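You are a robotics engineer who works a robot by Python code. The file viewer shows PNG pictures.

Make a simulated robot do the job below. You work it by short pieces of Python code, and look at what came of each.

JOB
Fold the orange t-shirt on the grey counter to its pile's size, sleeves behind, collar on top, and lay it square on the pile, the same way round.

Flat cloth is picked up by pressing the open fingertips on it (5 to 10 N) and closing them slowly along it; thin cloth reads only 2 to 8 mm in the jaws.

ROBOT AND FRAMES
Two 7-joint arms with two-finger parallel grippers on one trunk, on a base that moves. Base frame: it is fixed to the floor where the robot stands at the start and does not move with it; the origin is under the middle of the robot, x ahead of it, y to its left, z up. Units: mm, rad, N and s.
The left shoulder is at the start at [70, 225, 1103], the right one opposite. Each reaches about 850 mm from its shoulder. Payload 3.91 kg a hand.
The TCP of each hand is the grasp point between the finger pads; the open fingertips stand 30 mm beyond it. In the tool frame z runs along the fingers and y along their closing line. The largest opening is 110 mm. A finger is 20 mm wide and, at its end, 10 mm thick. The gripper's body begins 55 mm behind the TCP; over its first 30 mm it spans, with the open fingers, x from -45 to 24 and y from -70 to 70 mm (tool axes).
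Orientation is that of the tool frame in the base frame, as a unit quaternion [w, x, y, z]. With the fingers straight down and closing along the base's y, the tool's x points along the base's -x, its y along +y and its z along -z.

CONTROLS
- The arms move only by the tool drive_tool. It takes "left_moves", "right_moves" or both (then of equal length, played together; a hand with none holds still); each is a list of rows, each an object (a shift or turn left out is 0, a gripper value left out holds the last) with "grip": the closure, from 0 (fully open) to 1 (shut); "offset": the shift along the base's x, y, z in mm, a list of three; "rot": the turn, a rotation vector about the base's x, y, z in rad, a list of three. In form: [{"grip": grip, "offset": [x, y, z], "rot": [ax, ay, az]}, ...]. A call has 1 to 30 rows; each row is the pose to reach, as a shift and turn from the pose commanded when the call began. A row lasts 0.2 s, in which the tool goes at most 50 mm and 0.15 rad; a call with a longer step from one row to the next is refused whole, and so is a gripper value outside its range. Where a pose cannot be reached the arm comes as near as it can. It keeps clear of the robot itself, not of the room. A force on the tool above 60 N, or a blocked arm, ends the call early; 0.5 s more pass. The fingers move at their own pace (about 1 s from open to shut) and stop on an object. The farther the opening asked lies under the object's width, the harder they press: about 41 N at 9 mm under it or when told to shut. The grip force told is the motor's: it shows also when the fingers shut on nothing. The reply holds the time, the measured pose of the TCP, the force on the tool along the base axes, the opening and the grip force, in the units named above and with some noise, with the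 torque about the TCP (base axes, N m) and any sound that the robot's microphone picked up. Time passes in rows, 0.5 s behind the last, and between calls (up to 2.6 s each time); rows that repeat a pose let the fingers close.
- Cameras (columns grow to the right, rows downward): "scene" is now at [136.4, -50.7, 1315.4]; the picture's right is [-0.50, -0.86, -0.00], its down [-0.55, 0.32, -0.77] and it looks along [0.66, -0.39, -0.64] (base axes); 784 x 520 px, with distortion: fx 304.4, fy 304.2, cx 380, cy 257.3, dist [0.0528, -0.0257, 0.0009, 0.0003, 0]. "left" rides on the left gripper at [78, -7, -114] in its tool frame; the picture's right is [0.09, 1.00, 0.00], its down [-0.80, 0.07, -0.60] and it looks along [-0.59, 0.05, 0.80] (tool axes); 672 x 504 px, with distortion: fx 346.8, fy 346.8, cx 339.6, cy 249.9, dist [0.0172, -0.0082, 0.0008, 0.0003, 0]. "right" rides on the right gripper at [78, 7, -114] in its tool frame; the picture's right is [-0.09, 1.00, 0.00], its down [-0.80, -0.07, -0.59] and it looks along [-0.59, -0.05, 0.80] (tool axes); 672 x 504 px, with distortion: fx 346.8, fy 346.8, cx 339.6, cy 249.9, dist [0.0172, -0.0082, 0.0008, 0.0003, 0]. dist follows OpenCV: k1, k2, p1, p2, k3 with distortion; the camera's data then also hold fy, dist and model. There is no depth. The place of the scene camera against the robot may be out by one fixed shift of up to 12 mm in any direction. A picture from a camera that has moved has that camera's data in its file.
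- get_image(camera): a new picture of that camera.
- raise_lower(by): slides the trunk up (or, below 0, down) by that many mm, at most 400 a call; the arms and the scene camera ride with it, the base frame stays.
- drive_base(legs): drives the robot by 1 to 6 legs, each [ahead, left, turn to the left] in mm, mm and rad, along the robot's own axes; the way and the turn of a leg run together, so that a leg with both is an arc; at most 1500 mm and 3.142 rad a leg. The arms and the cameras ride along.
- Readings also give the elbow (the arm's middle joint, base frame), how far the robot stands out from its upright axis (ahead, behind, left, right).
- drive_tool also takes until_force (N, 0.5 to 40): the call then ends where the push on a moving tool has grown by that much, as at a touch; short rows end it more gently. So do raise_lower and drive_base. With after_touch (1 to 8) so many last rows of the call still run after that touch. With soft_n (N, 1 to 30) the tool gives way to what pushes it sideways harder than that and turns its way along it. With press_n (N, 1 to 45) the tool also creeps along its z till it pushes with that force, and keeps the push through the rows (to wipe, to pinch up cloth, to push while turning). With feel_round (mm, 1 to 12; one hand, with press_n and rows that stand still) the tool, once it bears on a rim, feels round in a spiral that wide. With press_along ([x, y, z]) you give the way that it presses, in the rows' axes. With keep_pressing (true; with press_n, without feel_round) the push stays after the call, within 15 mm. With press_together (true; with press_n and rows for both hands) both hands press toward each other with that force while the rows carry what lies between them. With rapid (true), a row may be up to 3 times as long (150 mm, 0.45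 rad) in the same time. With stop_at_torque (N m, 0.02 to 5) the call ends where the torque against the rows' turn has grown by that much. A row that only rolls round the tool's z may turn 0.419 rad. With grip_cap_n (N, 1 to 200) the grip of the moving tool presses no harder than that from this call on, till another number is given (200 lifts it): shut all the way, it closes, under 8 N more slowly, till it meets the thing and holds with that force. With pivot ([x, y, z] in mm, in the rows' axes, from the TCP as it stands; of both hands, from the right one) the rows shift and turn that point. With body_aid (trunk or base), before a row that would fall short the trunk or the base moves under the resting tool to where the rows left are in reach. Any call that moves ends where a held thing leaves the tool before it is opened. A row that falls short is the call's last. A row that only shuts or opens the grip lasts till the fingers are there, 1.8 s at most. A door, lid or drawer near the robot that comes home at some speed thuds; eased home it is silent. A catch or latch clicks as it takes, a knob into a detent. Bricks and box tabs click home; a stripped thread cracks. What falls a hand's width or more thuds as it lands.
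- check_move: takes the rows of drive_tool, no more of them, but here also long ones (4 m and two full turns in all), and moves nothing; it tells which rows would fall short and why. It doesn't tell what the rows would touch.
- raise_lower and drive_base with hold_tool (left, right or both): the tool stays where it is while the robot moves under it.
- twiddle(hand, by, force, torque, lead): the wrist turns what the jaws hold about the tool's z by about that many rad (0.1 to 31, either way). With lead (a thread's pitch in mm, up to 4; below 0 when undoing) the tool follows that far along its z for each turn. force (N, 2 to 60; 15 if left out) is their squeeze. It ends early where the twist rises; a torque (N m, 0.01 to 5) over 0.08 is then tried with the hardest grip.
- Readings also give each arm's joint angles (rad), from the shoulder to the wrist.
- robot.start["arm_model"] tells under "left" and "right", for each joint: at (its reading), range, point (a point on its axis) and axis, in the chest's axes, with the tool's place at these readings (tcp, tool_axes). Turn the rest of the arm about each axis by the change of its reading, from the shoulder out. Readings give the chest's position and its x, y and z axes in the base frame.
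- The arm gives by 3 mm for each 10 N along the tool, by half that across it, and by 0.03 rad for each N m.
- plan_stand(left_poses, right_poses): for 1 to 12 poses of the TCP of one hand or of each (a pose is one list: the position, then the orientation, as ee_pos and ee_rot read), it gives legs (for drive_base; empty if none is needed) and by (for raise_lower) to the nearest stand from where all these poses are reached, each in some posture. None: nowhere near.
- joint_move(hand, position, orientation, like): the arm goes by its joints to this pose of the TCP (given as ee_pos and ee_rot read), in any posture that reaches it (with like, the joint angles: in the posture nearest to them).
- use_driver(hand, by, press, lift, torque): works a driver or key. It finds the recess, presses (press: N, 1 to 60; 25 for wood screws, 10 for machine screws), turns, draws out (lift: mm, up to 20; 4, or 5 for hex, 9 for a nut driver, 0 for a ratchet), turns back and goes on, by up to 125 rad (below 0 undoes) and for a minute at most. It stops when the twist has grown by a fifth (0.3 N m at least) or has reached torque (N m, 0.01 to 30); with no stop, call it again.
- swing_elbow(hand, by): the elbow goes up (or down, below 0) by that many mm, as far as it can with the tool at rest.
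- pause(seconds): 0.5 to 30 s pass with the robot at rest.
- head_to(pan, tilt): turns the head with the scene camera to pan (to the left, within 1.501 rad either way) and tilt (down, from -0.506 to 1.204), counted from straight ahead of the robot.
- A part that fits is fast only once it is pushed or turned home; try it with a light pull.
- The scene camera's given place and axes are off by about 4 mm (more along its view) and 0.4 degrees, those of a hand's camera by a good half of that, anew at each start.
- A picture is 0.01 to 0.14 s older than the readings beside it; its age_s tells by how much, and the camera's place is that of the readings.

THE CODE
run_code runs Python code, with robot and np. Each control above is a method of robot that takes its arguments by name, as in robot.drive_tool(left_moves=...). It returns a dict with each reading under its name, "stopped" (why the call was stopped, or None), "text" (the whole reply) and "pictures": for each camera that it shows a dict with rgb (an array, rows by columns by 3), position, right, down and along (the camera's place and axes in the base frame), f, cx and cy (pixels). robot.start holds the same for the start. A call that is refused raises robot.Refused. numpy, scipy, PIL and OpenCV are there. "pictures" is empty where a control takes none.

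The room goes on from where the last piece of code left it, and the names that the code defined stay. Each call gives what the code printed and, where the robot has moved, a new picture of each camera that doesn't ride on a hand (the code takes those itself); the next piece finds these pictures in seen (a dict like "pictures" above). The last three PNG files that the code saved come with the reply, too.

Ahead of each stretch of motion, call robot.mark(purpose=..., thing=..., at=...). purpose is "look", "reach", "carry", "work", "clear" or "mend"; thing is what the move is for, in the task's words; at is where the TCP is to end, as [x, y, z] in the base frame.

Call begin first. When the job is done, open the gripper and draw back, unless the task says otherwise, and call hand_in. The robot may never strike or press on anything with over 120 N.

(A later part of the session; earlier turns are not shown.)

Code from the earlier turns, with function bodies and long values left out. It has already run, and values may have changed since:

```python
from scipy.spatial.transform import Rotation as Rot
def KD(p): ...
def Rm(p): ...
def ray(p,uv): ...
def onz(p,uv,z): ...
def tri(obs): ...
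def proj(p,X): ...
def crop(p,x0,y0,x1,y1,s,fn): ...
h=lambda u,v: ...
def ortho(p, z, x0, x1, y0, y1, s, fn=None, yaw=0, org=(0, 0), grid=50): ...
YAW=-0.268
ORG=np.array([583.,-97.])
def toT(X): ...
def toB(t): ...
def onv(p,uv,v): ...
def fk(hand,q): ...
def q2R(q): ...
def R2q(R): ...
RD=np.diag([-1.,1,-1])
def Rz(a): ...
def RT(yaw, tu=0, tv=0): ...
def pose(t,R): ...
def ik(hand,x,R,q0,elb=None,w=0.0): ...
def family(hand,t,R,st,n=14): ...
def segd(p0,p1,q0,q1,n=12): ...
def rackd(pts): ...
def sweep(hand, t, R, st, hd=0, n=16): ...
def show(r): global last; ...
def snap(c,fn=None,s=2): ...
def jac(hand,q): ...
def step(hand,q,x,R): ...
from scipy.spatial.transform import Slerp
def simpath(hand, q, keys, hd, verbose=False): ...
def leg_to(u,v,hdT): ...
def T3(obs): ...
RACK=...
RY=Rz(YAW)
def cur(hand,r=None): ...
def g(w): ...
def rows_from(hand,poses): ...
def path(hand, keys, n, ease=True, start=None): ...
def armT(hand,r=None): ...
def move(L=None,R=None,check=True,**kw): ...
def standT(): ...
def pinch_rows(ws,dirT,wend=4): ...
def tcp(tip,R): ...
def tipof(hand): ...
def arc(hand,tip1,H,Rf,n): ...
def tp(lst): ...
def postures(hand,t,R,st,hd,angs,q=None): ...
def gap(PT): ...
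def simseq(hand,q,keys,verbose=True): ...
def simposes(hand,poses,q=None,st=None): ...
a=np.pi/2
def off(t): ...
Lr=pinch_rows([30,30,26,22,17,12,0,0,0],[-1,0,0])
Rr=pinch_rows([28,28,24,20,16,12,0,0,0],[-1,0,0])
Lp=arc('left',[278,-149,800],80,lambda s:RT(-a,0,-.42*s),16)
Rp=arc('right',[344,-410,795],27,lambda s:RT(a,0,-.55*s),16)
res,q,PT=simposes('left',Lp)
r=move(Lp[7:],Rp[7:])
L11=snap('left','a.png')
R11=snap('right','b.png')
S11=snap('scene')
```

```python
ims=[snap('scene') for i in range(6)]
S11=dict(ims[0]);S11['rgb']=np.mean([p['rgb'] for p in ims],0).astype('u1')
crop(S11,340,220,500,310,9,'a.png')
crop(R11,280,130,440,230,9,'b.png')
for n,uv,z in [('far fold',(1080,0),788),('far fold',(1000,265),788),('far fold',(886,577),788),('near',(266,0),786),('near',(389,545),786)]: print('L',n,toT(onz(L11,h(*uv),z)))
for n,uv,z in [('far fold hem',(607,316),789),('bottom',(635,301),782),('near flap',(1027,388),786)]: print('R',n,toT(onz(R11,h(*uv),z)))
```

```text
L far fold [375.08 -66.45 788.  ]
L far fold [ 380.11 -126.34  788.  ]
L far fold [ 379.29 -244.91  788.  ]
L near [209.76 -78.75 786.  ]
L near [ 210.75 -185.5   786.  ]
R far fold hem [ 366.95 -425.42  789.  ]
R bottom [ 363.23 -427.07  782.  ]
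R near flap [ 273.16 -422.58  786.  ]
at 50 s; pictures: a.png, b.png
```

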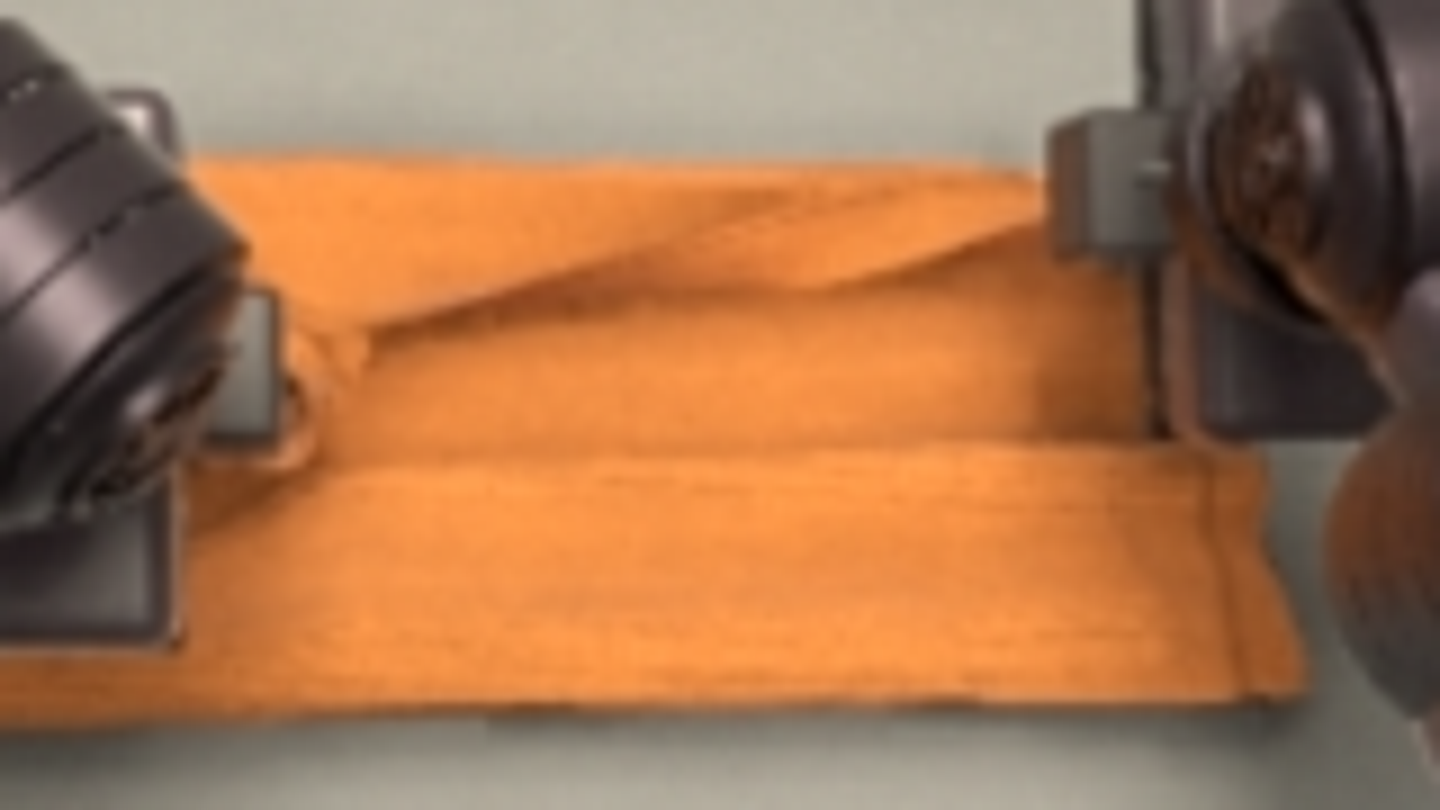

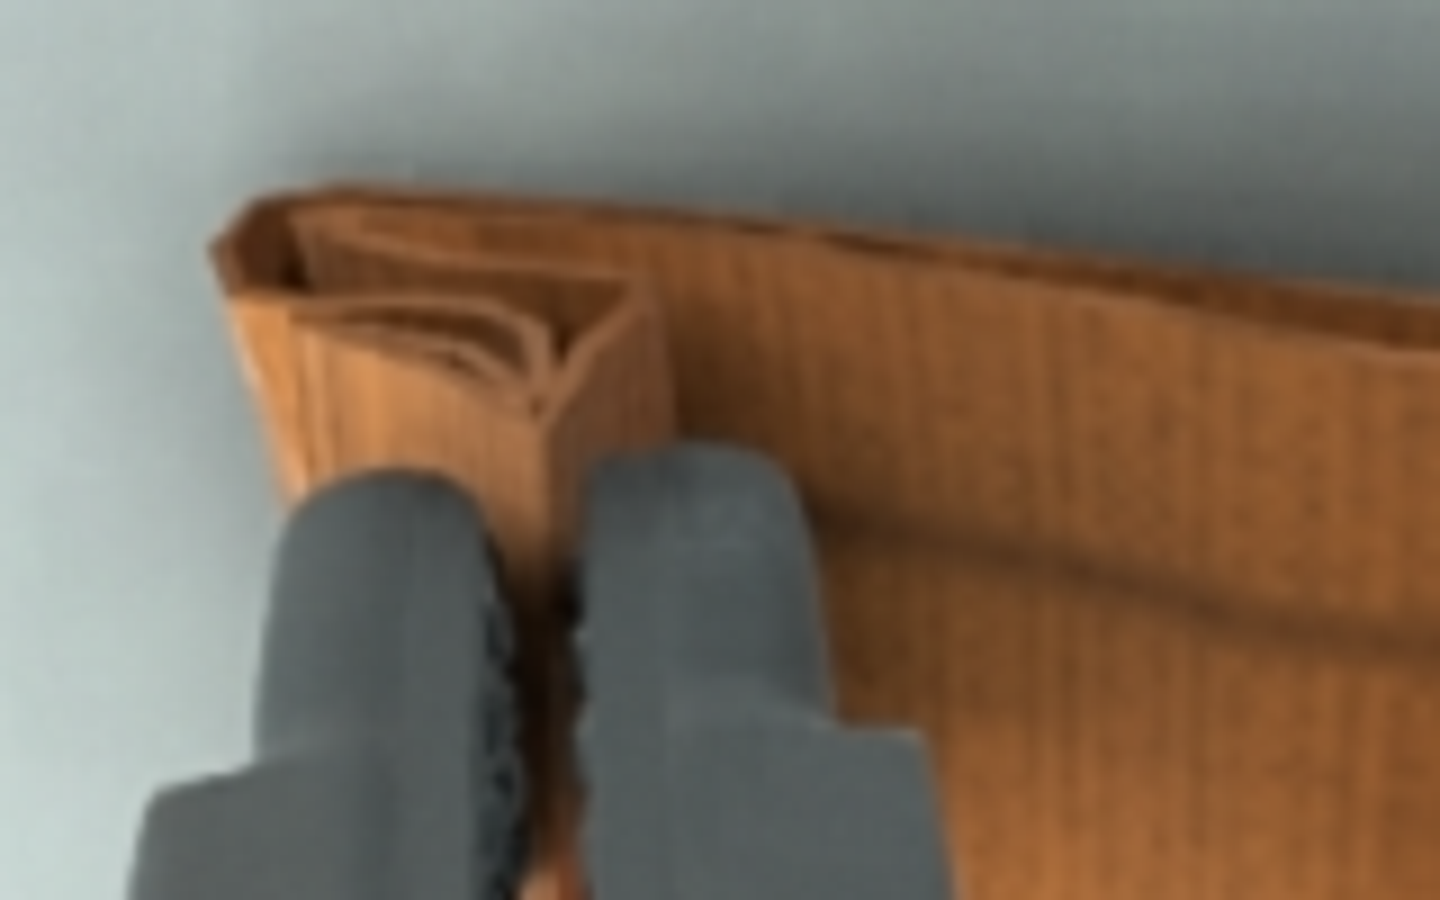

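```python
Lp=tp([([276,-149,799],RT(-a,0,-.38),18),([272,-149,798],RT(-a,0,-.32),18),([267,-149,797],RT(-a,0,-.27),18),([257,-149,797],RT(-a,0,-.24),18),([245,-149,797],RT(-a,0,-.24),18),([233,-149,797],RT(-a,0,-.24),18),([222,-149,799],RT(-a,0,-.26),18),([212,-147,808],RT(-a,0,-.32),18),([204,-143,822],RT(-a,0,-.4),30),([200,-138,835],RT(-a,0,-.46),30)])
Rp=tp([([343,-410,794],RT(a,0,-.47),16),([341,-410,793],RT(a,0,-.38),16),([338,-410,793],RT(a,0,-.29),16),([331,-410,793],RT(a,0,-.22),16),([322,-410,793],RT(a,0,-.2),16),([312,-410,794],RT(a,0,-.2),16),([302,-410,798],RT(a,0,-.2),16),([296,-408,808],RT(a,0,-.22),16),([293,-402,822],RT(a,0,-.26),30),([293,-392,835],RT(a,0,-.3),30)])
res,q,PT=simposes('left',Lp);print(res,q,PT[3])
res2,q,PT=simposes('right',Rp);print(res2,q,PT[3])
assert min(x[0] for x in res)>=11
robot.mark(purpose='clear',thing='far side of the orange t-shirt',at=toB(Lp[-1][0]).tolist())
r=move(Lp,Rp)
L12=snap('left','a.png');R12=snap('right','b.png');S12=snap('scene')
_=ortho(S12,785,-50,620,-800,50,1.8,'c.png',yaw=YAW,org=ORG)
```

```text
[(60, 0.0), (64, 0.0), (68, 0.0), (70, 0.1), (70, 0.0), (70, 0.0), (70, 0.0), (70, 0.0), (69, 0.0), (64, 0.0)] [-0.1   0.45 -0.58  2.35 -0.16 -1.7  -0.58] [-95.65 134.09 904.94]
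[(389, 0.0), (387, 0.0), (386, 0.0), (386, 0.0), (387, 0.1), (388, 0.1), (389, 0.1), (389, 0.0), (386, 0.0), (377, 0.0)] [ 0.15 -0.01 -0.23  1.93 -0.03 -1.78 -1.43] [ -93.75 -432.88  887.66]
t 53.0 stopped None base [339.6, -240.5, -0.394] chest [341.8, -242.6, 1179.7]
left T [ 187.6 -138.2  862.1] elbT [-96. 137. 907.] F [-0.1, -0.7, 0.1] w 30.0 gf 0.0 q [-0.11  0.47 -0.58  2.38 -0.13 -1.7  -0.6 ]
right T [ 285.  -391.5  863.8] elbT [ -93. -435.  886.] F [0.5, 2.5, -0.3] w 30.5 gf 0.0 q [ 0.15 -0.01 -0.25  1.94 -0.04 -1.79 -1.41]
  | left joints allow a turn about the tool's z of: [2.793, -0.175]
  | right joints allow a turn about the tool's z of: [0.873, -1.396]
  | stands out: [540.0, 260.0, 430.0, 280.0]
rack clearance (centre line) 130
at 53 s; pictures: scene, a.png, b.png, c.png
```

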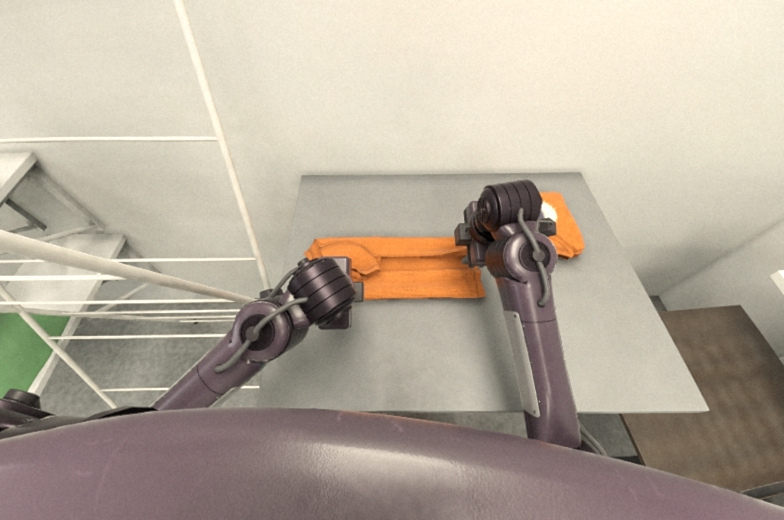

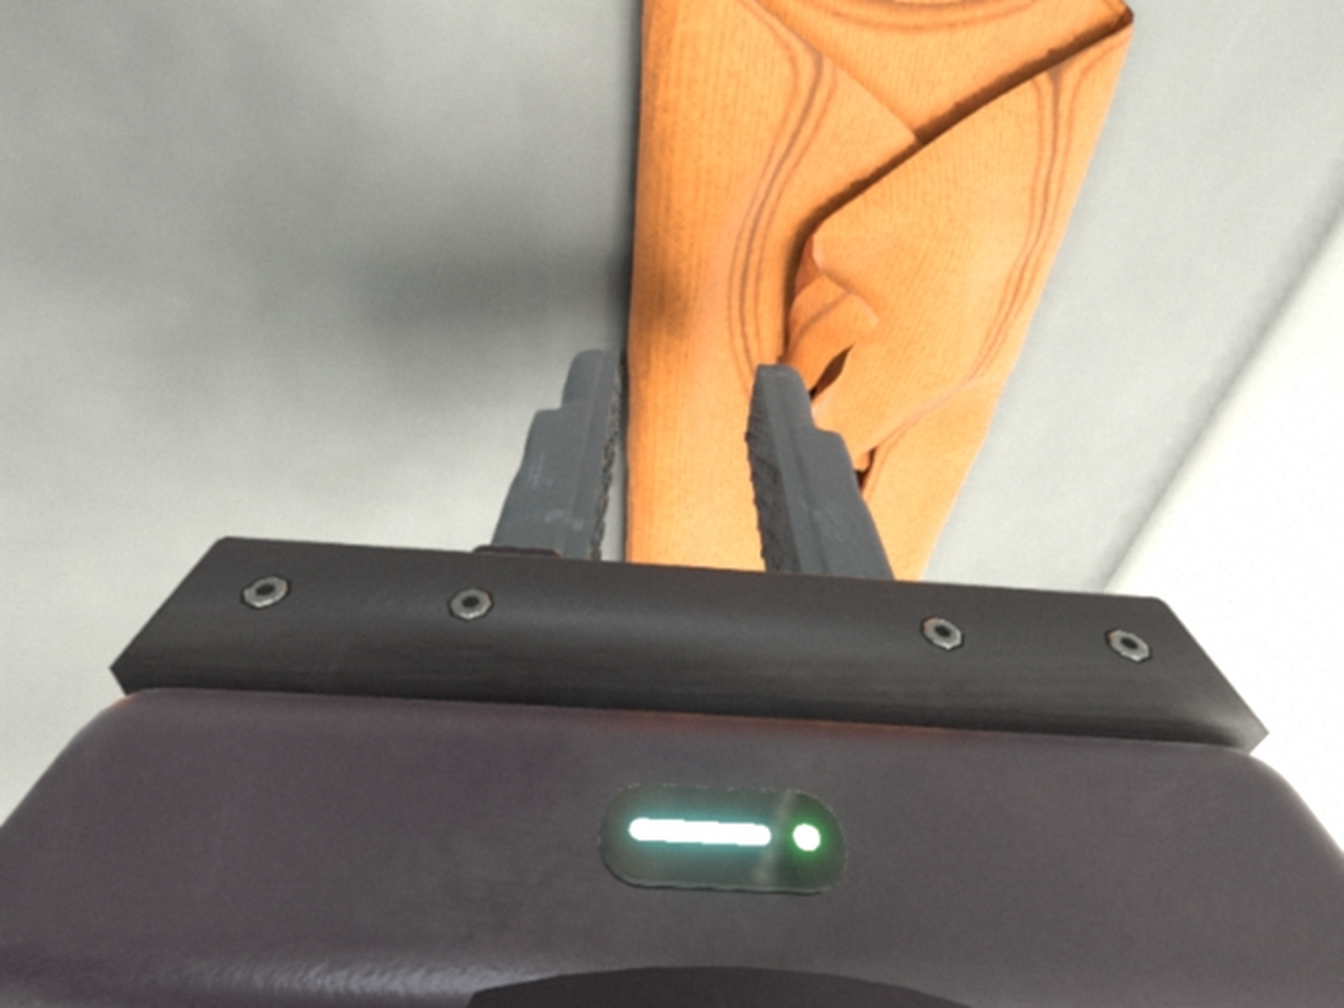

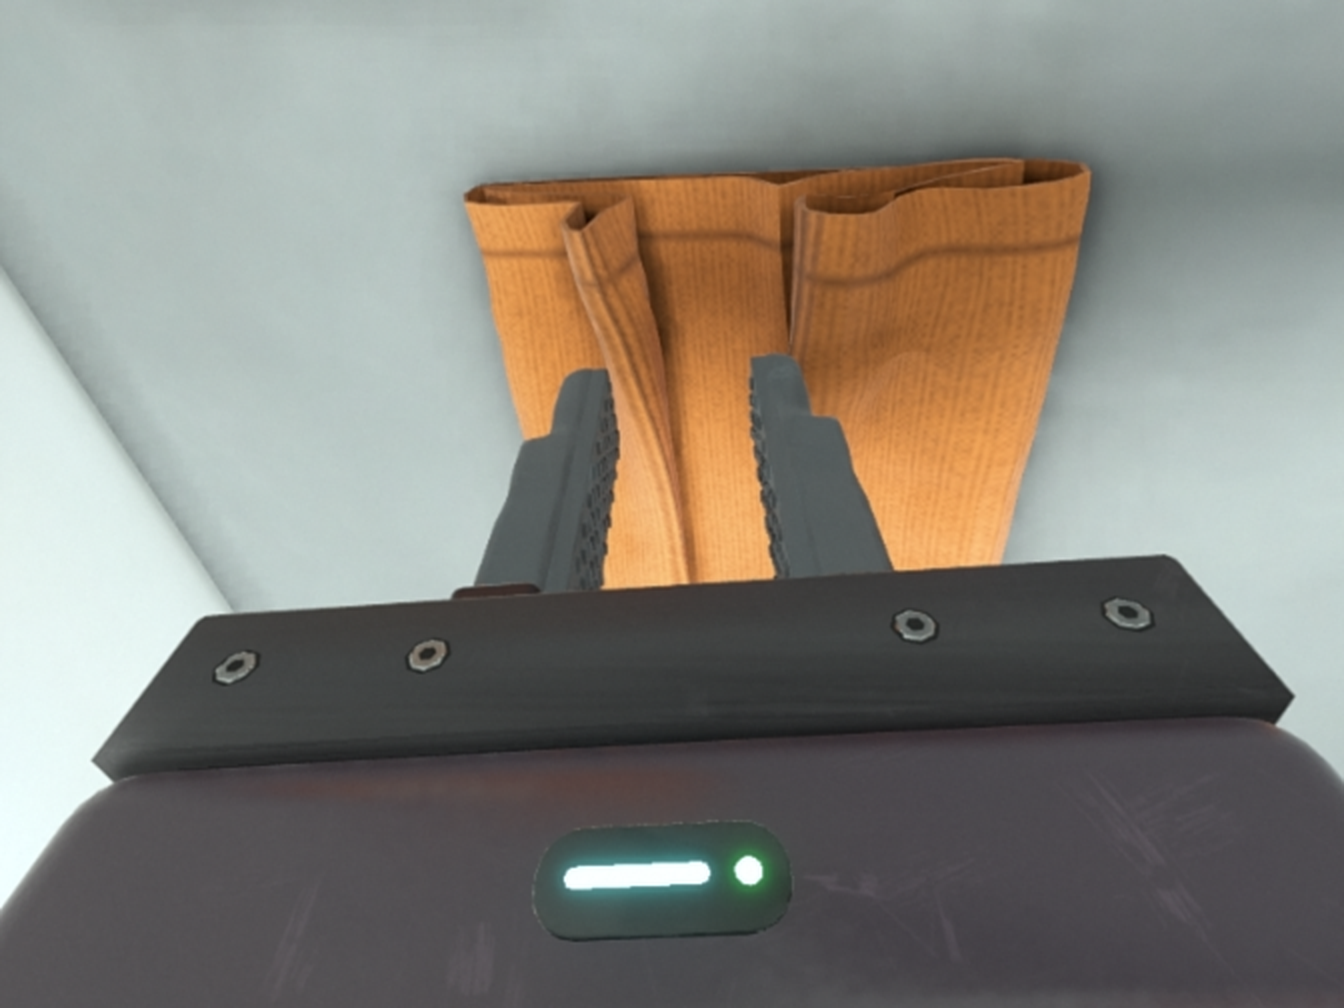

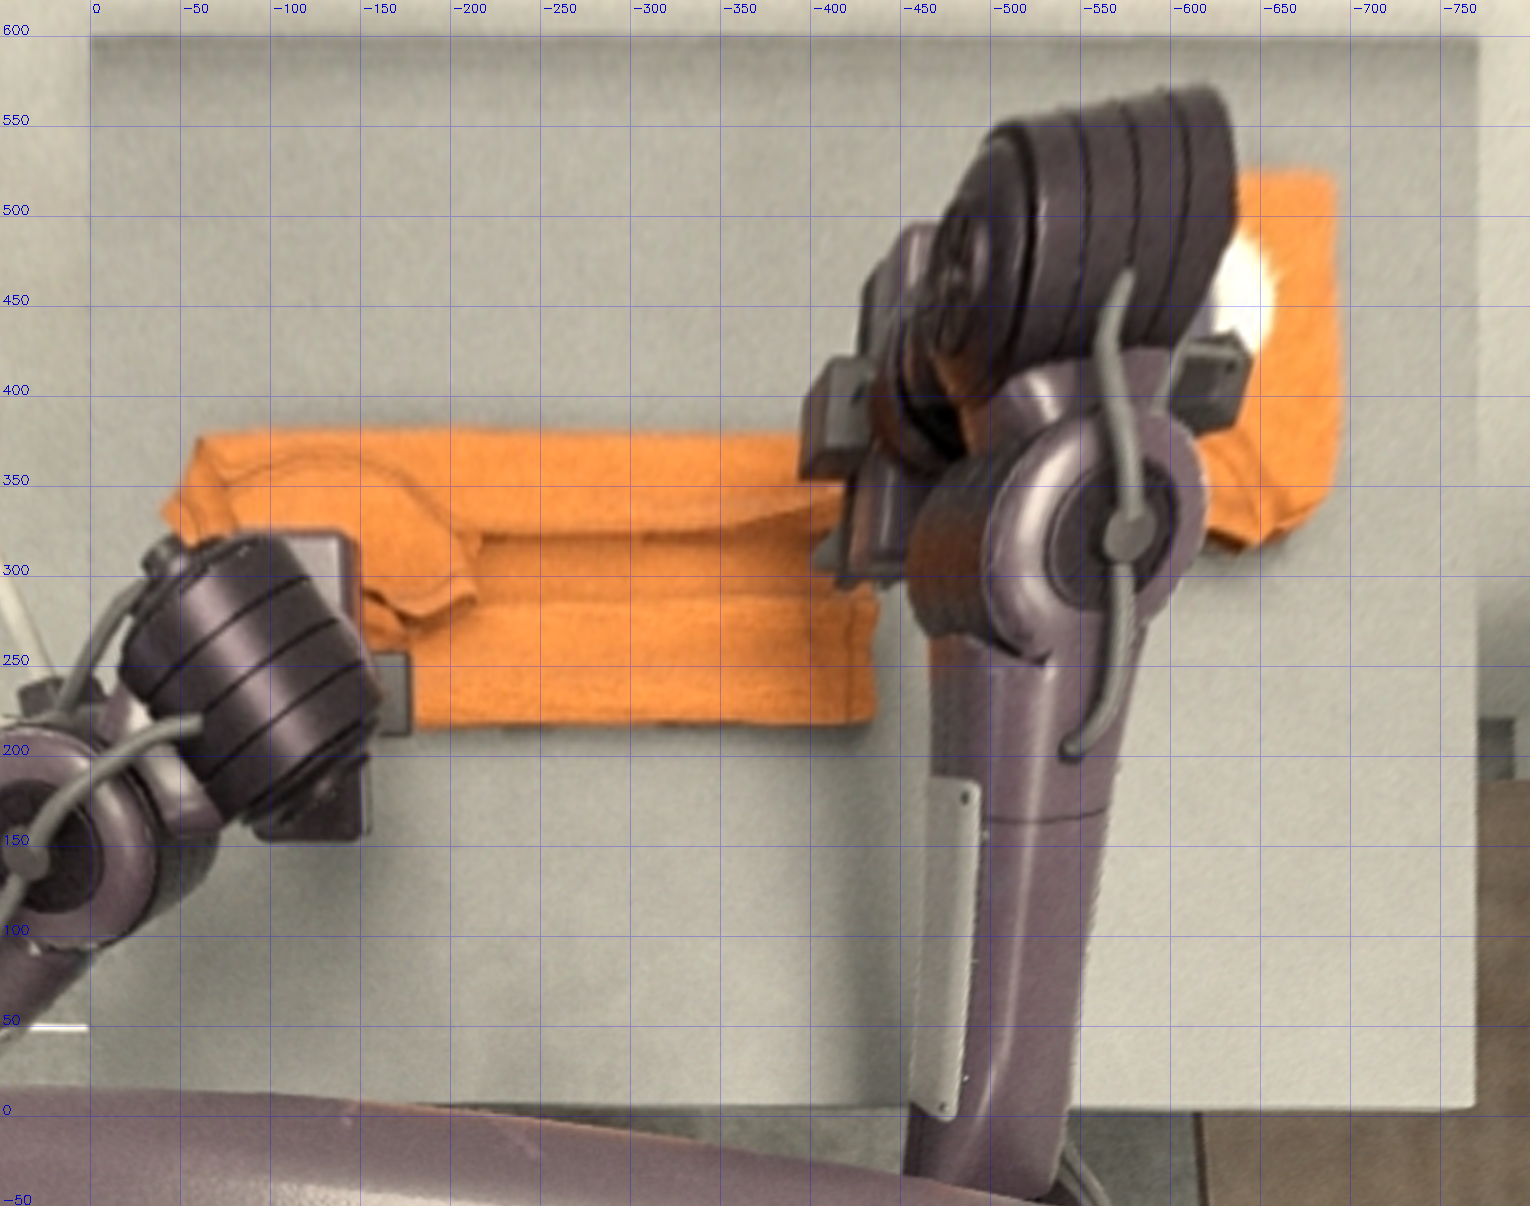

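```python
def avg(c,n=5):
    ims=[snap(c) for i in range(n)];p=dict(ims[0]);p['rgb']=np.mean([q['rgb'] for q in ims],0).astype('u1');return p
S12=avg('scene');L12=avg('left',2)
_=ortho(L12,786,180,420,-260,-20,4,'a.png',yaw=YAW,org=ORG,grid=20)
_=ortho(R12,786,180,420,-480,-300,4,'b.png',yaw=YAW,org=ORG,grid=20)
def Rlean(yaw,lam,az):
    # yaw about z, then the wrist leans by lam toward azimuth az (counter frame)
    ax=np.cross([0,0,1],[np.cos(az),np.sin(az),0]);return Rot.from_rotvec(ax*lam).as_matrix()@Rz(yaw)@RD
def balls(hand,PT,t,R):
    B=[]
    for i,j,rad,n in[(2,3,50,6),(3,4,45,7)]:
        for f in np.linspace(0,1,n):B.append((*(PT[i]*(1-f)+PT[j]*f),rad))
    B+=[(*PT[3],66),(*PT[4],55),(*PT[5],60),(*PT[6],45)]
    for y in(-42,-14,14,42):
        for z in(-85,-110):B.append((*(t+R@[-10,y*(1 if z>-100 else .7),z]),38))
    B.append((*(t+R@[80,0,-122]),30))
    for z in(-40,-15,15):B.append((*(t+R@[0,0,z]),25))
    return np.array(B)
def armgap(BL,BR):
    d=np.linalg.norm(BL[:,None,:3]-BR[None,:,:3],axis=2)-BL[:,None,3]-BR[None,:,3];return d.min()
def rackgap(B):
    o=999
    for p0,p1 in RACK:
        d=p1-p0;tt=np.clip((B[:,:3]-p0)@d/(d@d),0,1);o=min(o,(np.linalg.norm(B[:,:3]-p0-tt[:,None]*d,axis=1)-B[:,3]).min()-9)
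    return o
def sim2(keys,q=None,verbose=True,n=5):
    # keys: (tipL,RL,tipR,RR,stand,heading); starts from the present state
    s0,h0=standT();prev=(tipof('left'),cur('left')[1],tipof('right'),cur('right')[1],s0,h0)
    q=q or {hh:np.array(last[hh+'_joint angles']) for hh in('left','right')};tot=[999,999,0]
    for k in keys:
        w=[999,999,0,0]
        for f in np.linspace(0,1,n+1)[1:]:
            s=np.array(prev[4])*(1-f)+np.array(k[4])*f;Rh=Rz(prev[5]*(1-f)+k[5]*f);B={};E={}
            for i,hh in((0,'left'),(2,'right')):
                R=Slerp([0,1],Rot.from_matrix([prev[i+1],k[i+1]]))(f).as_matrix();t=tcp(np.array(prev[i])*(1-f)+np.array(k[i])*f,R)
                q[hh],e,pts=step(hh,q[hh],Rh.T@(t-s),Rh.T@R);PT=pts@Rh.T+s;B[hh]=balls(hh,PT,t,R);E[hh]=PT[3];w[2+i//2]=max(w[2+i//2],e)
            w[0]=min(w[0],armgap(B['left'],B['right']));w[1]=min(w[1],rackgap(B['left']),rackgap(B['right']))
        if verbose: print(' L',np.round(k[0]),'R',np.round(k[2]),'arms',round(w[0]),'rack',round(w[1]),'err',round(w[2]),round(w[3]),'\n      qL',q['left'],E['left'].round(),'qR',q['right'],E['right'].round())
        tot=[min(tot[0],w[0]),min(tot[1],w[1]),max(tot[2],w[2],w[3])];prev=k
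    return np.round(tot),q
s0,h0=standT();D=np.radians
for zc,hd in[(1340,h0),(1300,-.25)]:
    s=np.array([s0[0],s0[1],zc]);print(zc,hd)
    RLs=RT(D(-30));RRs=Rlean(D(45),D(35),D(-135))
    keys=[(tipof('left'),cur('left')[1],tipof('right'),cur('right')[1],s,hd),
      ([355,-80,830],RLs,[240,-250,830],RRs,s,hd),
      ([355,-72,787],RLs,[228,-66,787],RRs,s,hd),
      ([350,-130,880],RLs,[235,-125,880],RRs,s,hd),
      ([350,-235,915],RLs,[235,-235,915],RRs,s,hd),
      ([350,-385,805],RLs,[235,-388,805],RRs,s,hd),
      ([350,-440,805],RLs,[235,-440,805],RRs,s,hd)]
    print(sim2(keys)[0])
```

```text
1340 -0.126
 L [ 201. -138.  835.] R [ 294. -391.  835.] arms 156 rack 20 err 0 0 
      qL [ 0.12  0.69 -1.02  1.97 -0.05 -1.27 -0.26] [ -40.  185. 1101.] qR [ 0.04  0.03 -0.26  1.61 -0.03 -1.34 -1.39] [-128. -442. 1042.]
 L [355 -80 830] R [ 240 -250  830] arms 99 rack 14 err 0 0 
      qL [ 0.29 -0.02 -0.05  1.3  -0.15 -1.6  -0.19] [   3.   -6. 1059.] qR [-0.26 -0.28 -0.08  1.71 -0.42 -1.06 -0.56] [-202. -342. 1057.]
 L [355 -72 787] R [228 -66 787] arms 42 rack 9 err 0 0 
      qL [ 0.3   0.   -0.05  1.17 -0.15 -1.48 -0.2 ] [   6.   -1. 1060.] qR [-0.13 -0.32 -0.59  1.29  0.13 -0.78 -0.55] [-164. -326. 1059.]
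 L [ 350 -130  880] R [ 235 -125  880] arms 33 rack 15 err 0 0 
      qL [ 0.32 -0.07 -0.14  1.4  -0.12 -1.73 -0.13] [   8.  -23. 1063.] qR [-0.21 -0.25 -0.56  1.7   0.1  -1.09 -0.59] [-190. -344. 1055.]
 L [ 350 -235  915] R [ 235 -235  915] arms 37 rack 43 err 0 0 
      qL [ 0.46 -0.18 -0.32  1.27 -0.05 -1.77  0.02] [  37.  -63. 1085.] qR [-0.32 -0.38 -0.19  1.95 -0.22 -1.28 -0.71] [-212. -310. 1071.]
 L [ 350 -385  805] R [ 235 -388  805] arms 43 rack 47 err 22 0 
      qL [ 0.76 -0.4  -0.48  0.43 -0.18 -1.2   0.38] [  83. -136. 1156.] qR [-0.09 -0.31  0.48  1.6  -0.96 -1.11 -0.52] [-156. -349. 1052.]
 L [ 350 -440  805] R [ 235 -440  805] arms 42 rack 47 err 52 0 
      qL [ 0.79 -0.4  -0.62  0.43 -0.39 -1.08  0.68] [  85. -138. 1160.] qR [ 0.02 -0.27  0.66  1.52 -1.15 -1.14 -0.47] [-128. -369. 1048.]
[33.  9. 52.]
1300 -0.25
 L [ 201. -138.  835.] R [ 294. -391.  835.] arms 157 rack 19 err 0 0 
      qL [-0.08  0.77 -0.8   2.16 -0.05 -1.36 -0.26] [ -30.  194. 1074.] qR [ 0.14 -0.01 -0.37  1.6  -0.06 -1.44 -1.39] [-126. -440. 1006.]
 L [355 -80 830] R [ 240 -250  830] arms 99 rack 27 err 0 0 
      qL [ 0.2   0.02  0.06  1.53  0.   -1.74 -0.34] [   3.  -14. 1010.] qR [-0.25 -0.37 -0.18  1.74 -0.3  -1.19 -0.71] [-206. -315. 1026.]
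 L [355 -72 787] R [228 -66 787] arms 21 rack 26 err 0 0 
      qL [ 0.19  0.02  0.08  1.43 -0.01 -1.62 -0.35] [  -1.  -12. 1009.] qR [-0.12 -0.35 -0.71  1.33  0.17 -0.89 -0.59] [-177. -319. 1024.]
 L [ 350 -130  880] R [ 235 -125  880] arms 14 rack 29 err 0 0 
      qL [ 0.25 -0.   -0.06  1.61  0.03 -1.86 -0.25] [  16.  -25. 1015.] qR [-0.16 -0.29 -0.68  1.7   0.17 -1.19 -0.63] [-191. -335. 1017.]
 L [ 350 -235  915] R [ 235 -235  915] arms 19 rack 49 err 0 0 
      qL [ 0.41 -0.09 -0.27  1.49  0.08 -1.91 -0.07] [  49.  -64. 1034.] qR [-0.26 -0.38 -0.36  1.95 -0.05 -1.39 -0.8 ] [-208. -309. 1029.]
 L [ 350 -385  805] R [ 235 -388  805] arms 43 rack 52 err 0 0 
      qL [ 0.69 -0.35 -0.36  0.66  0.13 -1.42  0.09] [  85. -152. 1097.] qR [-0.04 -0.36  0.38  1.64 -1.03 -1.23 -0.45] [-154. -342. 1017.]
 L [ 350 -440  805] R [ 235 -440  805] arms 42 rack 51 err 14 0 
      qL [ 0.99 -0.4  -0.44  0.2  -0.44 -1.16  0.7 ] [ 124. -179. 1166.] qR [ 0.1  -0.36  0.61  1.55 -1.23 -1.3  -0.43] [-118. -354. 1019.]
[14. 19. 14.]
at 53 s; pictures: a.png, b.png
```

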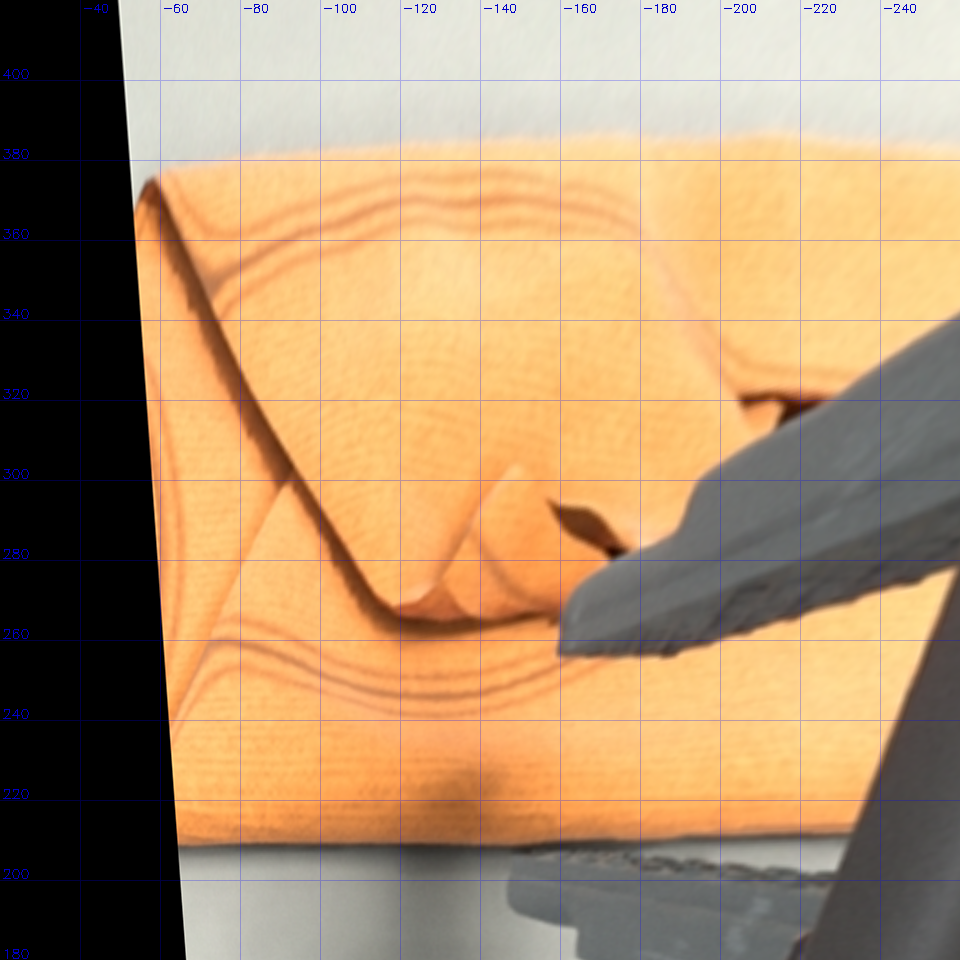

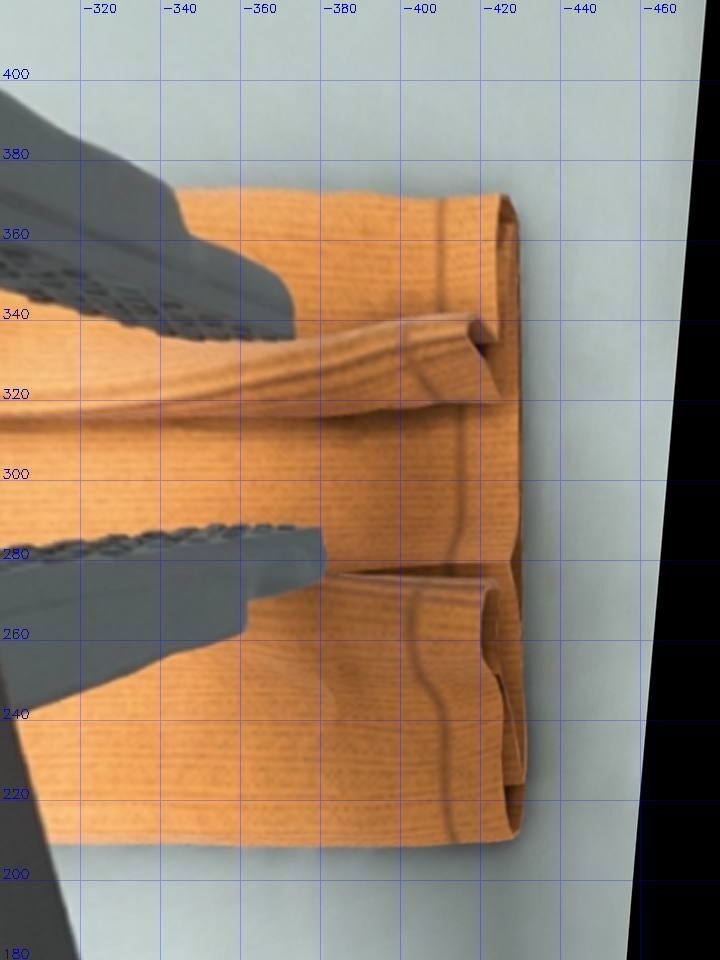

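```python
_b0=balls
def balls(hand,PT,t,R): return np.vstack([_b0(hand,PT,t,R),[*PT[1],85]])
def Rx(x): return Rot.from_rotvec([x,0,0]).as_matrix()
def lowest(tip,R):
    t=tcp(tip,R);pts=[t+R@[x,y,z] for x in(-45,24) for y in(-70,70) for z in(-55,-85)]
    return round(min(min(p[2] for p in pts),(t+R@[80,0,-120])[2]-32)-783)
import itertools,time
t0=time.time()
for hd,zc in [(-.25,1290),(-.32,1240),(-.4,1220)]:
  for lam,az in[(35,-135),(42,-135),(42,-120)]:
    s=np.array([-197,-204,zc]);RLs=RT(0);RRs=Rlean(D(az+180),D(lam),D(az))
    RLe=Rx(D(25))@RLs;RRe=Rx(D(12))@RRs
    keys=[(tipof('left'),cur('left')[1],tipof('right'),cur('right')[1],s,hd),
      ([357,-80,830],RLs,[240,-250,830],RRs,s,hd),
      ([357,-90,787],RLs,[243,-80,787],RRs,s,hd),
      ([357,-140,870],Rx(.1)@RLs,[243,-130,870],RRs,s,hd),
      ([357,-235,900],Rx(.3)@RLs,[243,-235,900],RRe,s,hd),
      ([357,-376,805],RLe,[243,-386,805],RRe,s,hd),
      ([357,-435,805],RLs,[243,-440,805],RRs,s,hd)]
    print(hd,zc,lam,az,sim2(keys,verbose=False,n=3)[0],lowest([243,-80,787],RRs),lowest([243,-386,805],RRe))
print(time.time()-t0)
```

```text
-0.25 1290 35 -135 [ 9.  8. 36.] 49 43
-0.25 1290 42 -135 [24.  8. 36.] 30 23
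-0.25 1290 42 -120 [17.  8. 36.] 30 18
-0.32 1240 35 -135 [-10.  14.  76.] 49 43
-0.32 1240 42 -135 [ 4. 14. 76.] 30 23
-0.32 1240 42 -120 [16. 14. 79.] 30 18
-0.4 1220 35 -135 [-42. -14.  87.] 49 43
-0.4 1220 42 -135 [-28. -14.  87.] 30 23
-0.4 1220 42 -120 [-19. -14.  87.] 30 18
2.9006290435791016
at 53 s; pictures: none, as the robot has not moved
```

```python
for hd,zc,lam,az in [(-.25,1290,40,-130),(-.3,1270,42,-125)]:
    s=np.array([-197,-204,zc]);RLs=RT(0);RRs=Rlean(D(az+180),D(lam),D(az))
    RLe=Rx(D(20))@RLs;RRe=Rx(D(12))@RRs
    s0,h0=standT()
    keys=[([300,-110,835],RT(D(-45),0,-.3),[280,-330,835],Rlean(D(65),D(25),D(-150)),s0,h0),
      ([300,-110,835],RT(D(-45),0,-.3),[280,-330,835],Rlean(D(65),D(25),D(-150)),s,hd),
      ([357,-80,830],RLs,[240,-200,830],RRs,s,hd),
      ([357,-90,787],RLs,[243,-80,787],RRs,s,hd),
      ([357,-140,870],Rx(.1)@RLs,[243,-130,870],RRs,s,hd),
      ([357,-235,900],Rx(.25)@RLs,[243,-235,900],RRe,s,hd),
      ([357,-376,805],RLe,[243,-386,805],RRe,s,hd),
      ([357,-435,805],Rx(-.1)@RLs,[243,-440,805],RRs,s,hd)]
    print(hd,zc,lam,az);print(sim2(keys,n=4)[0])
```

```text
-0.25 1290 40 -130
 L [ 300 -110  835] R [ 280 -330  835] arms 108 rack 42 err 0 0 
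      qL [ 0.1   0.14 -0.33  2.04  0.13 -1.82 -0.44] [-49.  44. 885.] qR [ 0.01 -0.18 -0.24  2.01  0.14 -1.67 -1.19] [-129. -378.  886.]
 L [ 300 -110  835] R [ 280 -330  835] arms 108 rack 21 err 0 0 
      qL [-0.14  0.16 -0.2   1.93  0.18 -1.5  -0.47] [-84.  47. 993.] qR [-0.04 -0.25 -0.26  1.7   0.08 -1.35 -1.26] [-159. -363. 1000.]
 L [357 -80 830] R [ 240 -200  830] arms 98 rack 21 err 0 0 
      qL [ 0.23  0.07 -0.07  1.53  0.43 -1.77 -0.12] [  14.   -3. 1003.] qR [-0.25 -0.39 -0.23  1.7  -0.42 -1.12 -0.65] [-206. -312. 1018.]
 L [357 -90 787] R [243 -80 787] arms 26 rack 21 err 0 0 
      qL [ 0.22  0.02 -0.05  1.41  0.43 -1.64 -0.13] [   9.  -17. 1002.] qR [-0.14 -0.36 -0.56  1.37 -0.07 -0.87 -0.62] [-179. -319. 1014.]
 L [ 357 -140  870] R [ 243 -130  870] arms 21 rack 10 err 0 0 
      qL [ 0.36  0.13 -0.35  1.51  0.48 -1.9   0.07] [  51.    0. 1017.] qR [-0.21 -0.35 -0.51  1.7  -0.14 -1.15 -0.62] [-198. -318. 1014.]
 L [ 357 -235  900] R [ 243 -235  900] arms 24 rack 1 err 0 0 
      qL [ 0.61  0.02 -0.64  1.27  0.46 -1.99  0.31] [ 102.  -51. 1053.] qR [-0.04 -0.4   0.1   1.73 -1.39 -1.1   0.17] [-151. -328. 1013.]
 L [ 357 -376  805] R [ 243 -386  805] arms 28 rack 21 err 23 0 
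      qL [ 0.85 -0.38 -0.59  0.45  0.04 -1.53  0.84] [ 104. -172. 1121.] qR [ 0.11 -0.06  0.33  1.37 -1.45 -0.79  0.01] [-135. -438.  995.]
 L [ 357 -435  805] R [ 243 -440  805] arms 35 rack 21 err 17 0 
      qL [ 0.93 -0.38 -0.32  0.3  -0.34 -1.21  1.06] [ 122. -172. 1142.] qR [ 0.1   0.01  0.3   1.46 -1.41 -0.89 -0.02] [-140. -457.  994.]
[21.  1. 23.]
-0.3 1270 42 -125
 L [ 300 -110  835] R [ 280 -330  835] arms 108 rack 42 err 0 0 
      qL [ 0.1   0.14 -0.33  2.04  0.13 -1.82 -0.44] [-49.  44. 885.] qR [ 0.01 -0.18 -0.24  2.01  0.14 -1.67 -1.19] [-129. -378.  886.]
 L [ 300 -110  835] R [ 280 -330  835] arms 108 rack 16 err 0 0 
      qL [-0.17  0.17 -0.15  2.01  0.19 -1.55 -0.49] [-81.  47. 975.] qR [-0.   -0.25 -0.32  1.7   0.09 -1.4  -1.24] [-157. -366.  981.]
 L [357 -80 830] R [ 240 -200  830] arms 101 rack 16 err 0 0 
      qL [ 0.2   0.11 -0.03  1.62  0.44 -1.84 -0.12] [ 18.   1. 982.] qR [-0.14 -0.34 -0.21  1.66 -0.78 -1.14 -0.36] [-187. -333.  989.]
 L [357 -90 787] R [243 -80 787] arms 32 rack 16 err 0 0 
      qL [ 0.19  0.06 -0.02  1.51  0.44 -1.71 -0.13] [ 12. -13. 980.] qR [-0.05 -0.29 -0.61  1.37 -0.31 -0.9  -0.41] [-166. -346.  986.]
 L [ 357 -140  870] R [ 243 -130  870] arms 22 rack 8 err 0 0 
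      qL [ 0.33  0.18 -0.3   1.6   0.46 -1.97  0.09] [ 58.   4. 996.] qR [-0.13 -0.34 -0.47  1.68 -0.53 -1.18 -0.36] [-183. -328.  991.]
 L [ 357 -235  900] R [ 243 -235  900] arms 26 rack 0 err 9 0 
      qL [ 0.52  0.03 -0.45  1.41  0.12 -2.01  0.56] [  85.  -65. 1017.] qR [ 0.13  0.02 -0.28  1.72 -1.31 -0.71  0.51] [-142. -455.  976.]
 L [ 357 -376  805] R [ 243 -386  805] arms 30 rack 16 err 6 0 
      qL [ 0.98 -0.38 -0.51  0.28 -0.15 -1.54  1.01] [ 126. -192. 1131.] qR [ 0.18  0.23 -0.08  1.37 -1.34 -0.42  0.18] [-149. -522.  987.]
 L [ 357 -435  805] R [ 243 -440  805] arms 37 rack 16 err 0 0 
      qL [ 0.77 -0.32 -0.28  0.65 -0.28 -1.39  1.  ] [ 106. -164. 1080.] qR [ 0.2   0.32 -0.1   1.44 -1.34 -0.54  0.19] [-152. -547.  995.]
[22. -0.  9.]
at 53 s; pictures: none, as the robot has not moved
```

```python
def sim3(Lp,Rp,q,s,hd,every=3):
    Rh=Rz(hd);q=dict(q);tot=[999,999,0,0]
    for k,(l,r_) in enumerate(zip(Lp,Rp)):
        B={};E={};er=[]
        for hh,(t,R,w) in(('left',l),('right',r_)):
            q[hh],e,pts=step(hh,q[hh],Rh.T@(np.array(t)-s),Rh.T@R);PT=pts@Rh.T+s;B[hh]=balls(hh,PT,np.array(t),R);E[hh]=PT[3];er.append(e)
        ag=armgap(B['left'],B['right']);rg=min(rackgap(B['left'][:-1]),rackgap(B['right']))
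        tot=[min(tot[0],ag),min(tot[1],rg),max(tot[2],er[0]),max(tot[3],er[1])]
        if every and (k%every==every-1 or k==len(Lp)-1): print(k,'arms',round(ag),'rack',round(rg),'err',np.round(er),'qL',q['left'],E['left'].round(),'qR',q['right'],E['right'].round())
    return np.round(tot),q
def qnow(): return {hh:np.array(last[hh+'_joint angles']) for hh in('left','right')}
def arc2(p0,p1,H,Rf,n):
    p0=np.array(p0,float);p1=np.array(p1,float);out=[]
    s=np.arange(1,n+1)/n;s=0.6*s+0.4*(1-np.cos(np.pi*s))/2
    for a_ in s:
        p=p0+(p1-p0)*(1-np.cos(np.pi*a_))/2;p[2]+=H*np.sin(np.pi*a_)
        R=Rf(a_);out.append((tcp(p,R),R,None))
    return out
s0,h0=standT();hd=-.25;s=np.array([s0[0],s0[1],1290.])
def ride(hand):
    t,R=cur(hand);M=Rz(hd-h0);return M@(t-s0)+s,M@R
RLs=RT(0);RRs=Rlean(D(48),D(40),D(-132))
Lp=path('left',[(.7,tcp([352,-78,835],RLs),RT(D(-12)),32),(1,tcp([357,-74,805],RLs),RLs,32)],16,start=ride('left'))
Rp=path('right',[(.7,tcp([232,-125,835],RRs),RRs,32),(1,tcp([233,-68,808],RRs),RRs,32)],16,start=ride('right'))
tot,q=sim3(Lp,Rp,qnow(),s,hd);print(tot)
Lf=arc2([357,-88,787],[357,-378,803],105,lambda x:Rx(.15*x*x)@RLs,20);Rf=arc2([243,-79,790],[243,-388,806],105,lambda x:Rx(.2*x*x)@RRs,20)
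tot,q=sim3(Lf,Rf,q,s,hd);print(tot)
```

```text
2 arms 111 rack 44 err [0. 0.] qL [-0.08  0.3  -0.42  2.2   0.01 -1.76 -0.59] [ -61.   81. 1001.] qR [ 0.03 -0.14 -0.29  1.93  0.05 -1.69 -1.29] [-147. -398.  995.]
5 arms 71 rack 32 err [0. 0.] qL [ 0.04  0.15 -0.21  1.92  0.17 -1.82 -0.49] [-34.  32. 994.] qR [-0.18 -0.33 -0.37  1.88  0.14 -1.43 -1.17] [-192. -327. 1010.]
8 arms 71 rack 24 err [0. 0.] qL [ 0.18  0.08 -0.07  1.64  0.31 -1.81 -0.34] [  1.   4. 999.] qR [-0.3  -0.39 -0.44  1.74 -0.06 -1.13 -0.82] [-218. -302. 1023.]
11 arms 40 rack 25 err [0. 0.] qL [ 0.21  0.06 -0.04  1.52  0.4  -1.76 -0.22] [  10.   -4. 1002.] qR [-0.27 -0.4  -0.55  1.56  0.04 -0.97 -0.79] [-209. -299. 1023.]
14 arms 27 rack 28 err [0. 0.] qL [ 0.22  0.05 -0.04  1.48  0.44 -1.71 -0.17] [  10.   -7. 1002.] qR [-0.22 -0.4  -0.6   1.46  0.07 -0.91 -0.73] [-198. -301. 1022.]
15 arms 25 rack 28 err [0. 0.] qL [ 0.22  0.05 -0.04  1.47  0.44 -1.7  -0.16] [   9.   -7. 1002.] qR [-0.21 -0.4  -0.61  1.45  0.08 -0.9  -0.72] [-195. -302. 1021.]
[25. 23.  0.  0.]
2 arms 21 rack 33 err [0. 0.] qL [ 0.24  0.06 -0.11  1.5   0.46 -1.75 -0.11] [  17.   -7. 1004.] qR [-0.21 -0.39 -0.57  1.52  0.03 -0.97 -0.71] [-194. -305. 1020.]
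5 arms 23 rack 28 err [0. 0.] qL [ 0.31  0.08 -0.23  1.54  0.48 -1.87 -0.01] [  36.   -8. 1011.] qR [-0.25 -0.39 -0.51  1.71 -0.04 -1.12 -0.73] [-206. -303. 1021.]
8 arms 37 rack 21 err [0. 0.] qL [ 0.44  0.03 -0.4   1.47  0.49 -1.93  0.13] [  65.  -34. 1027.] qR [-0.22 -0.4  -0.22  1.86 -0.67 -1.26 -0.34] [-196. -309. 1018.]
11 arms 41 rack 46 err [0. 9.] qL [ 0.57 -0.11 -0.51  1.24  0.5  -1.87  0.25] [  85.  -85. 1050.] qR [-0.06 -0.4   0.16  1.82 -1.34 -1.21  0.07] [-155. -326. 1012.]
14 arms 44 rack 53 err [ 0. 24.] qL [ 0.69 -0.28 -0.52  0.9   0.49 -1.71  0.33] [  91. -136. 1080.] qR [-0.01 -0.4   0.38  1.73 -1.34 -1.15 -0.11] [-145. -333. 1011.]
17 arms 46 rack 58 err [0. 0.] qL [ 0.8  -0.4  -0.44  0.55  0.42 -1.51  0.41] [  97. -171. 1114.] qR [ 0.06  0.26 -0.06  1.56 -1.25 -0.51  0.32] [-168. -518. 1002.]
19 arms 46 rack 56 err [0. 0.] qL [ 0.87 -0.4  -0.42  0.38  0.14 -1.42  0.68] [ 108. -175. 1129.] qR [ 0.07  0.25 -0.05  1.47 -1.22 -0.46  0.24] [-167. -517. 1002.]
[20. 20.  0. 24.]
at 53 s; pictures: none, as the robot has not moved
```

```python
Rh=Rz(hd);qend=dict(q)
t,R,_=Rp[-1]
qs=np.array([-0.21,-0.4,-0.61,1.45,0.08,-0.9,-0.72]);qLs=np.array([0.22,0.05,-0.04,1.47,0.44,-1.7,-0.16])
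for el in [(-150,-350,1010),(-100,-370,1010),(-50,-380,1040),(0,-390,1090),(40,-380,1150)]:
    q1,er,pts=ik('right',Rh.T@(t-s),Rh.T@R,qs,Rh.T@(np.array(el)-s),.1);q1,er,pts=ik('right',Rh.T@(t-s),Rh.T@R,q1)
    print(el,(pts@Rh.T+s)[3].round(),q1,round(er,1),end=' ')
    print(sim3([Lp[-1]]+Lf,[Rp[-1]]+Rf,{'left':qLs,'right':q1},s,hd,every=0)[0]);qs=q1
```

```text
(-150, -350, 1010) [-169. -359. 1000.] [-0.06 -0.22 -0.76  1.45 -0.08 -0.9  -0.31] 0.0 [20. 19.  0. 21.]
(-100, -370, 1010) [-137. -403.  996.] [ 0.09 -0.09 -0.9   1.44 -0.2  -0.87  0.03] 0.0 [20. 19.  0.  0.]
(-50, -380, 1040) [ -88. -448. 1007.] [ 0.3   0.02 -1.11  1.43 -0.31 -0.81  0.42] 0.0 [20. 19.  0.  0.]
(0, -390, 1090) [   4. -491. 1065.] [ 0.72  0.09 -1.54  1.43 -0.39 -0.67  1.04] 0.0 [20. 19.  0.  0.]
(40, -380, 1150) [  89. -467. 1175.] [ 1.2  -0.07 -2.09  1.43 -0.31 -0.5   1.7 ] 0.0 [20. 19.  0.  0.]
at 53 s; pictures: none, as the robot has not moved
```

```python
robot.mark(purpose='reach',thing='shoulders of the orange t-shirt',at=toB([357,-74,835]).tolist())
r=robot.raise_lower(by=110);show(r)
r=robot.drive_base(legs=[[0,0,-0.122]]);show(r);print(standT(),gap(armT('left')))
s,hd=standT()
Lp=path('left',[(.7,tcp([352,-78,835],RLs),RT(D(-12)),32),(1,tcp([357,-74,805],RLs),RLs,32)],16)
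Rp=path('right',[(.7,tcp([232,-125,835],RRs),RRs,32),(1,tcp([233,-68,808],RRs),RRs,32)],16)
LL=Lp[1::2]+Lf;RR=Rp[1::2]+Rf
print(robot.check_move(left_moves=rows_from('left',LL),right_moves=rows_from('right',RR))['text'])
S13=avg('scene');_=ortho(S13,786,-50,620,-800,50,1.8,'c.png',yaw=YAW,org=ORG)
```

```text
t 54.9 stopped None base [339.6, -240.5, -0.394] chest [341.9, -242.4, 1290.3]
left T [ 187.2 -138.5  971.5] elbT [ -96.  137. 1018.] F [0.0, -1.0, -0.4] w 30.0 gf 0.0 q [-0.11  0.47 -0.58  2.38 -0.14 -1.7  -0.59]
right T [ 284.3 -391.9  973.1] elbT [ -94. -439.  996.] F [-0.5, 1.6, -0.2] w 30.5 gf 0.0 q [ 0.15 -0.   -0.26  1.94 -0.   -1.79 -1.43]
  | stands out: [540.0, 260.0, 430.0, 280.0]
t 56.1 stopped None base [340.1, -241.8, -0.519] chest [342.0, -241.9, 1290.3]
left T [ 192.5 -184.6  971.8] elbT [ -55.  122. 1018.] F [-0.3, -0.7, 0.1] w 30.0 gf 0.0 q [-0.11  0.47 -0.58  2.38 -0.14 -1.7  -0.59]
right T [ 257.8 -448.   973.9] elbT [-123. -450.  997.] F [0.5, 1.0, -0.3] w 30.5 gf 0.0 q [ 0.15 -0.   -0.26  1.94 -0.   -1.79 -1.43]
  | stands out: [540.0, 260.0, 430.0, 280.0]
(array([-195.89, -203.95, 1290.3 ]), -0.251) 17.618200803706358
left hand would fall short: row 3, 4, 5, 6, 7, 8, 9, 10, 11, 12, 13, 14, 15, 16, 17, 18, 19, 20, 21, 22, 23, 24, 25, 26, 27, 28 (row 3: the arm would meet the robot's body; short by 9.0 mm and 0.07 rad; no clear posture reaches the last pose from here; it does with the base 0.0 mm ahead and -100.0 to the left; it does with the tool turned by [-0.227, -0.122, -0.035] rad about the base axes; with body_aid the robot looks for a place from which the rows are in reach)
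right hand would fall short: row 3, 4, 5, 6, 7, 8, 9, 10, 11, 12, 13, 14, 15, 16, 17, 18, 19, 20, 21, 22, 23, 24, 25, 26, 27, 28 (row 3: the arm would meet the robot's body; short by 60.0 mm and 0.192 rad; another posture of the arm reaches the last pose; with body_aid the robot looks for a place from which the rows are in reach)
at 56 s; pictures: scene, c.png
```

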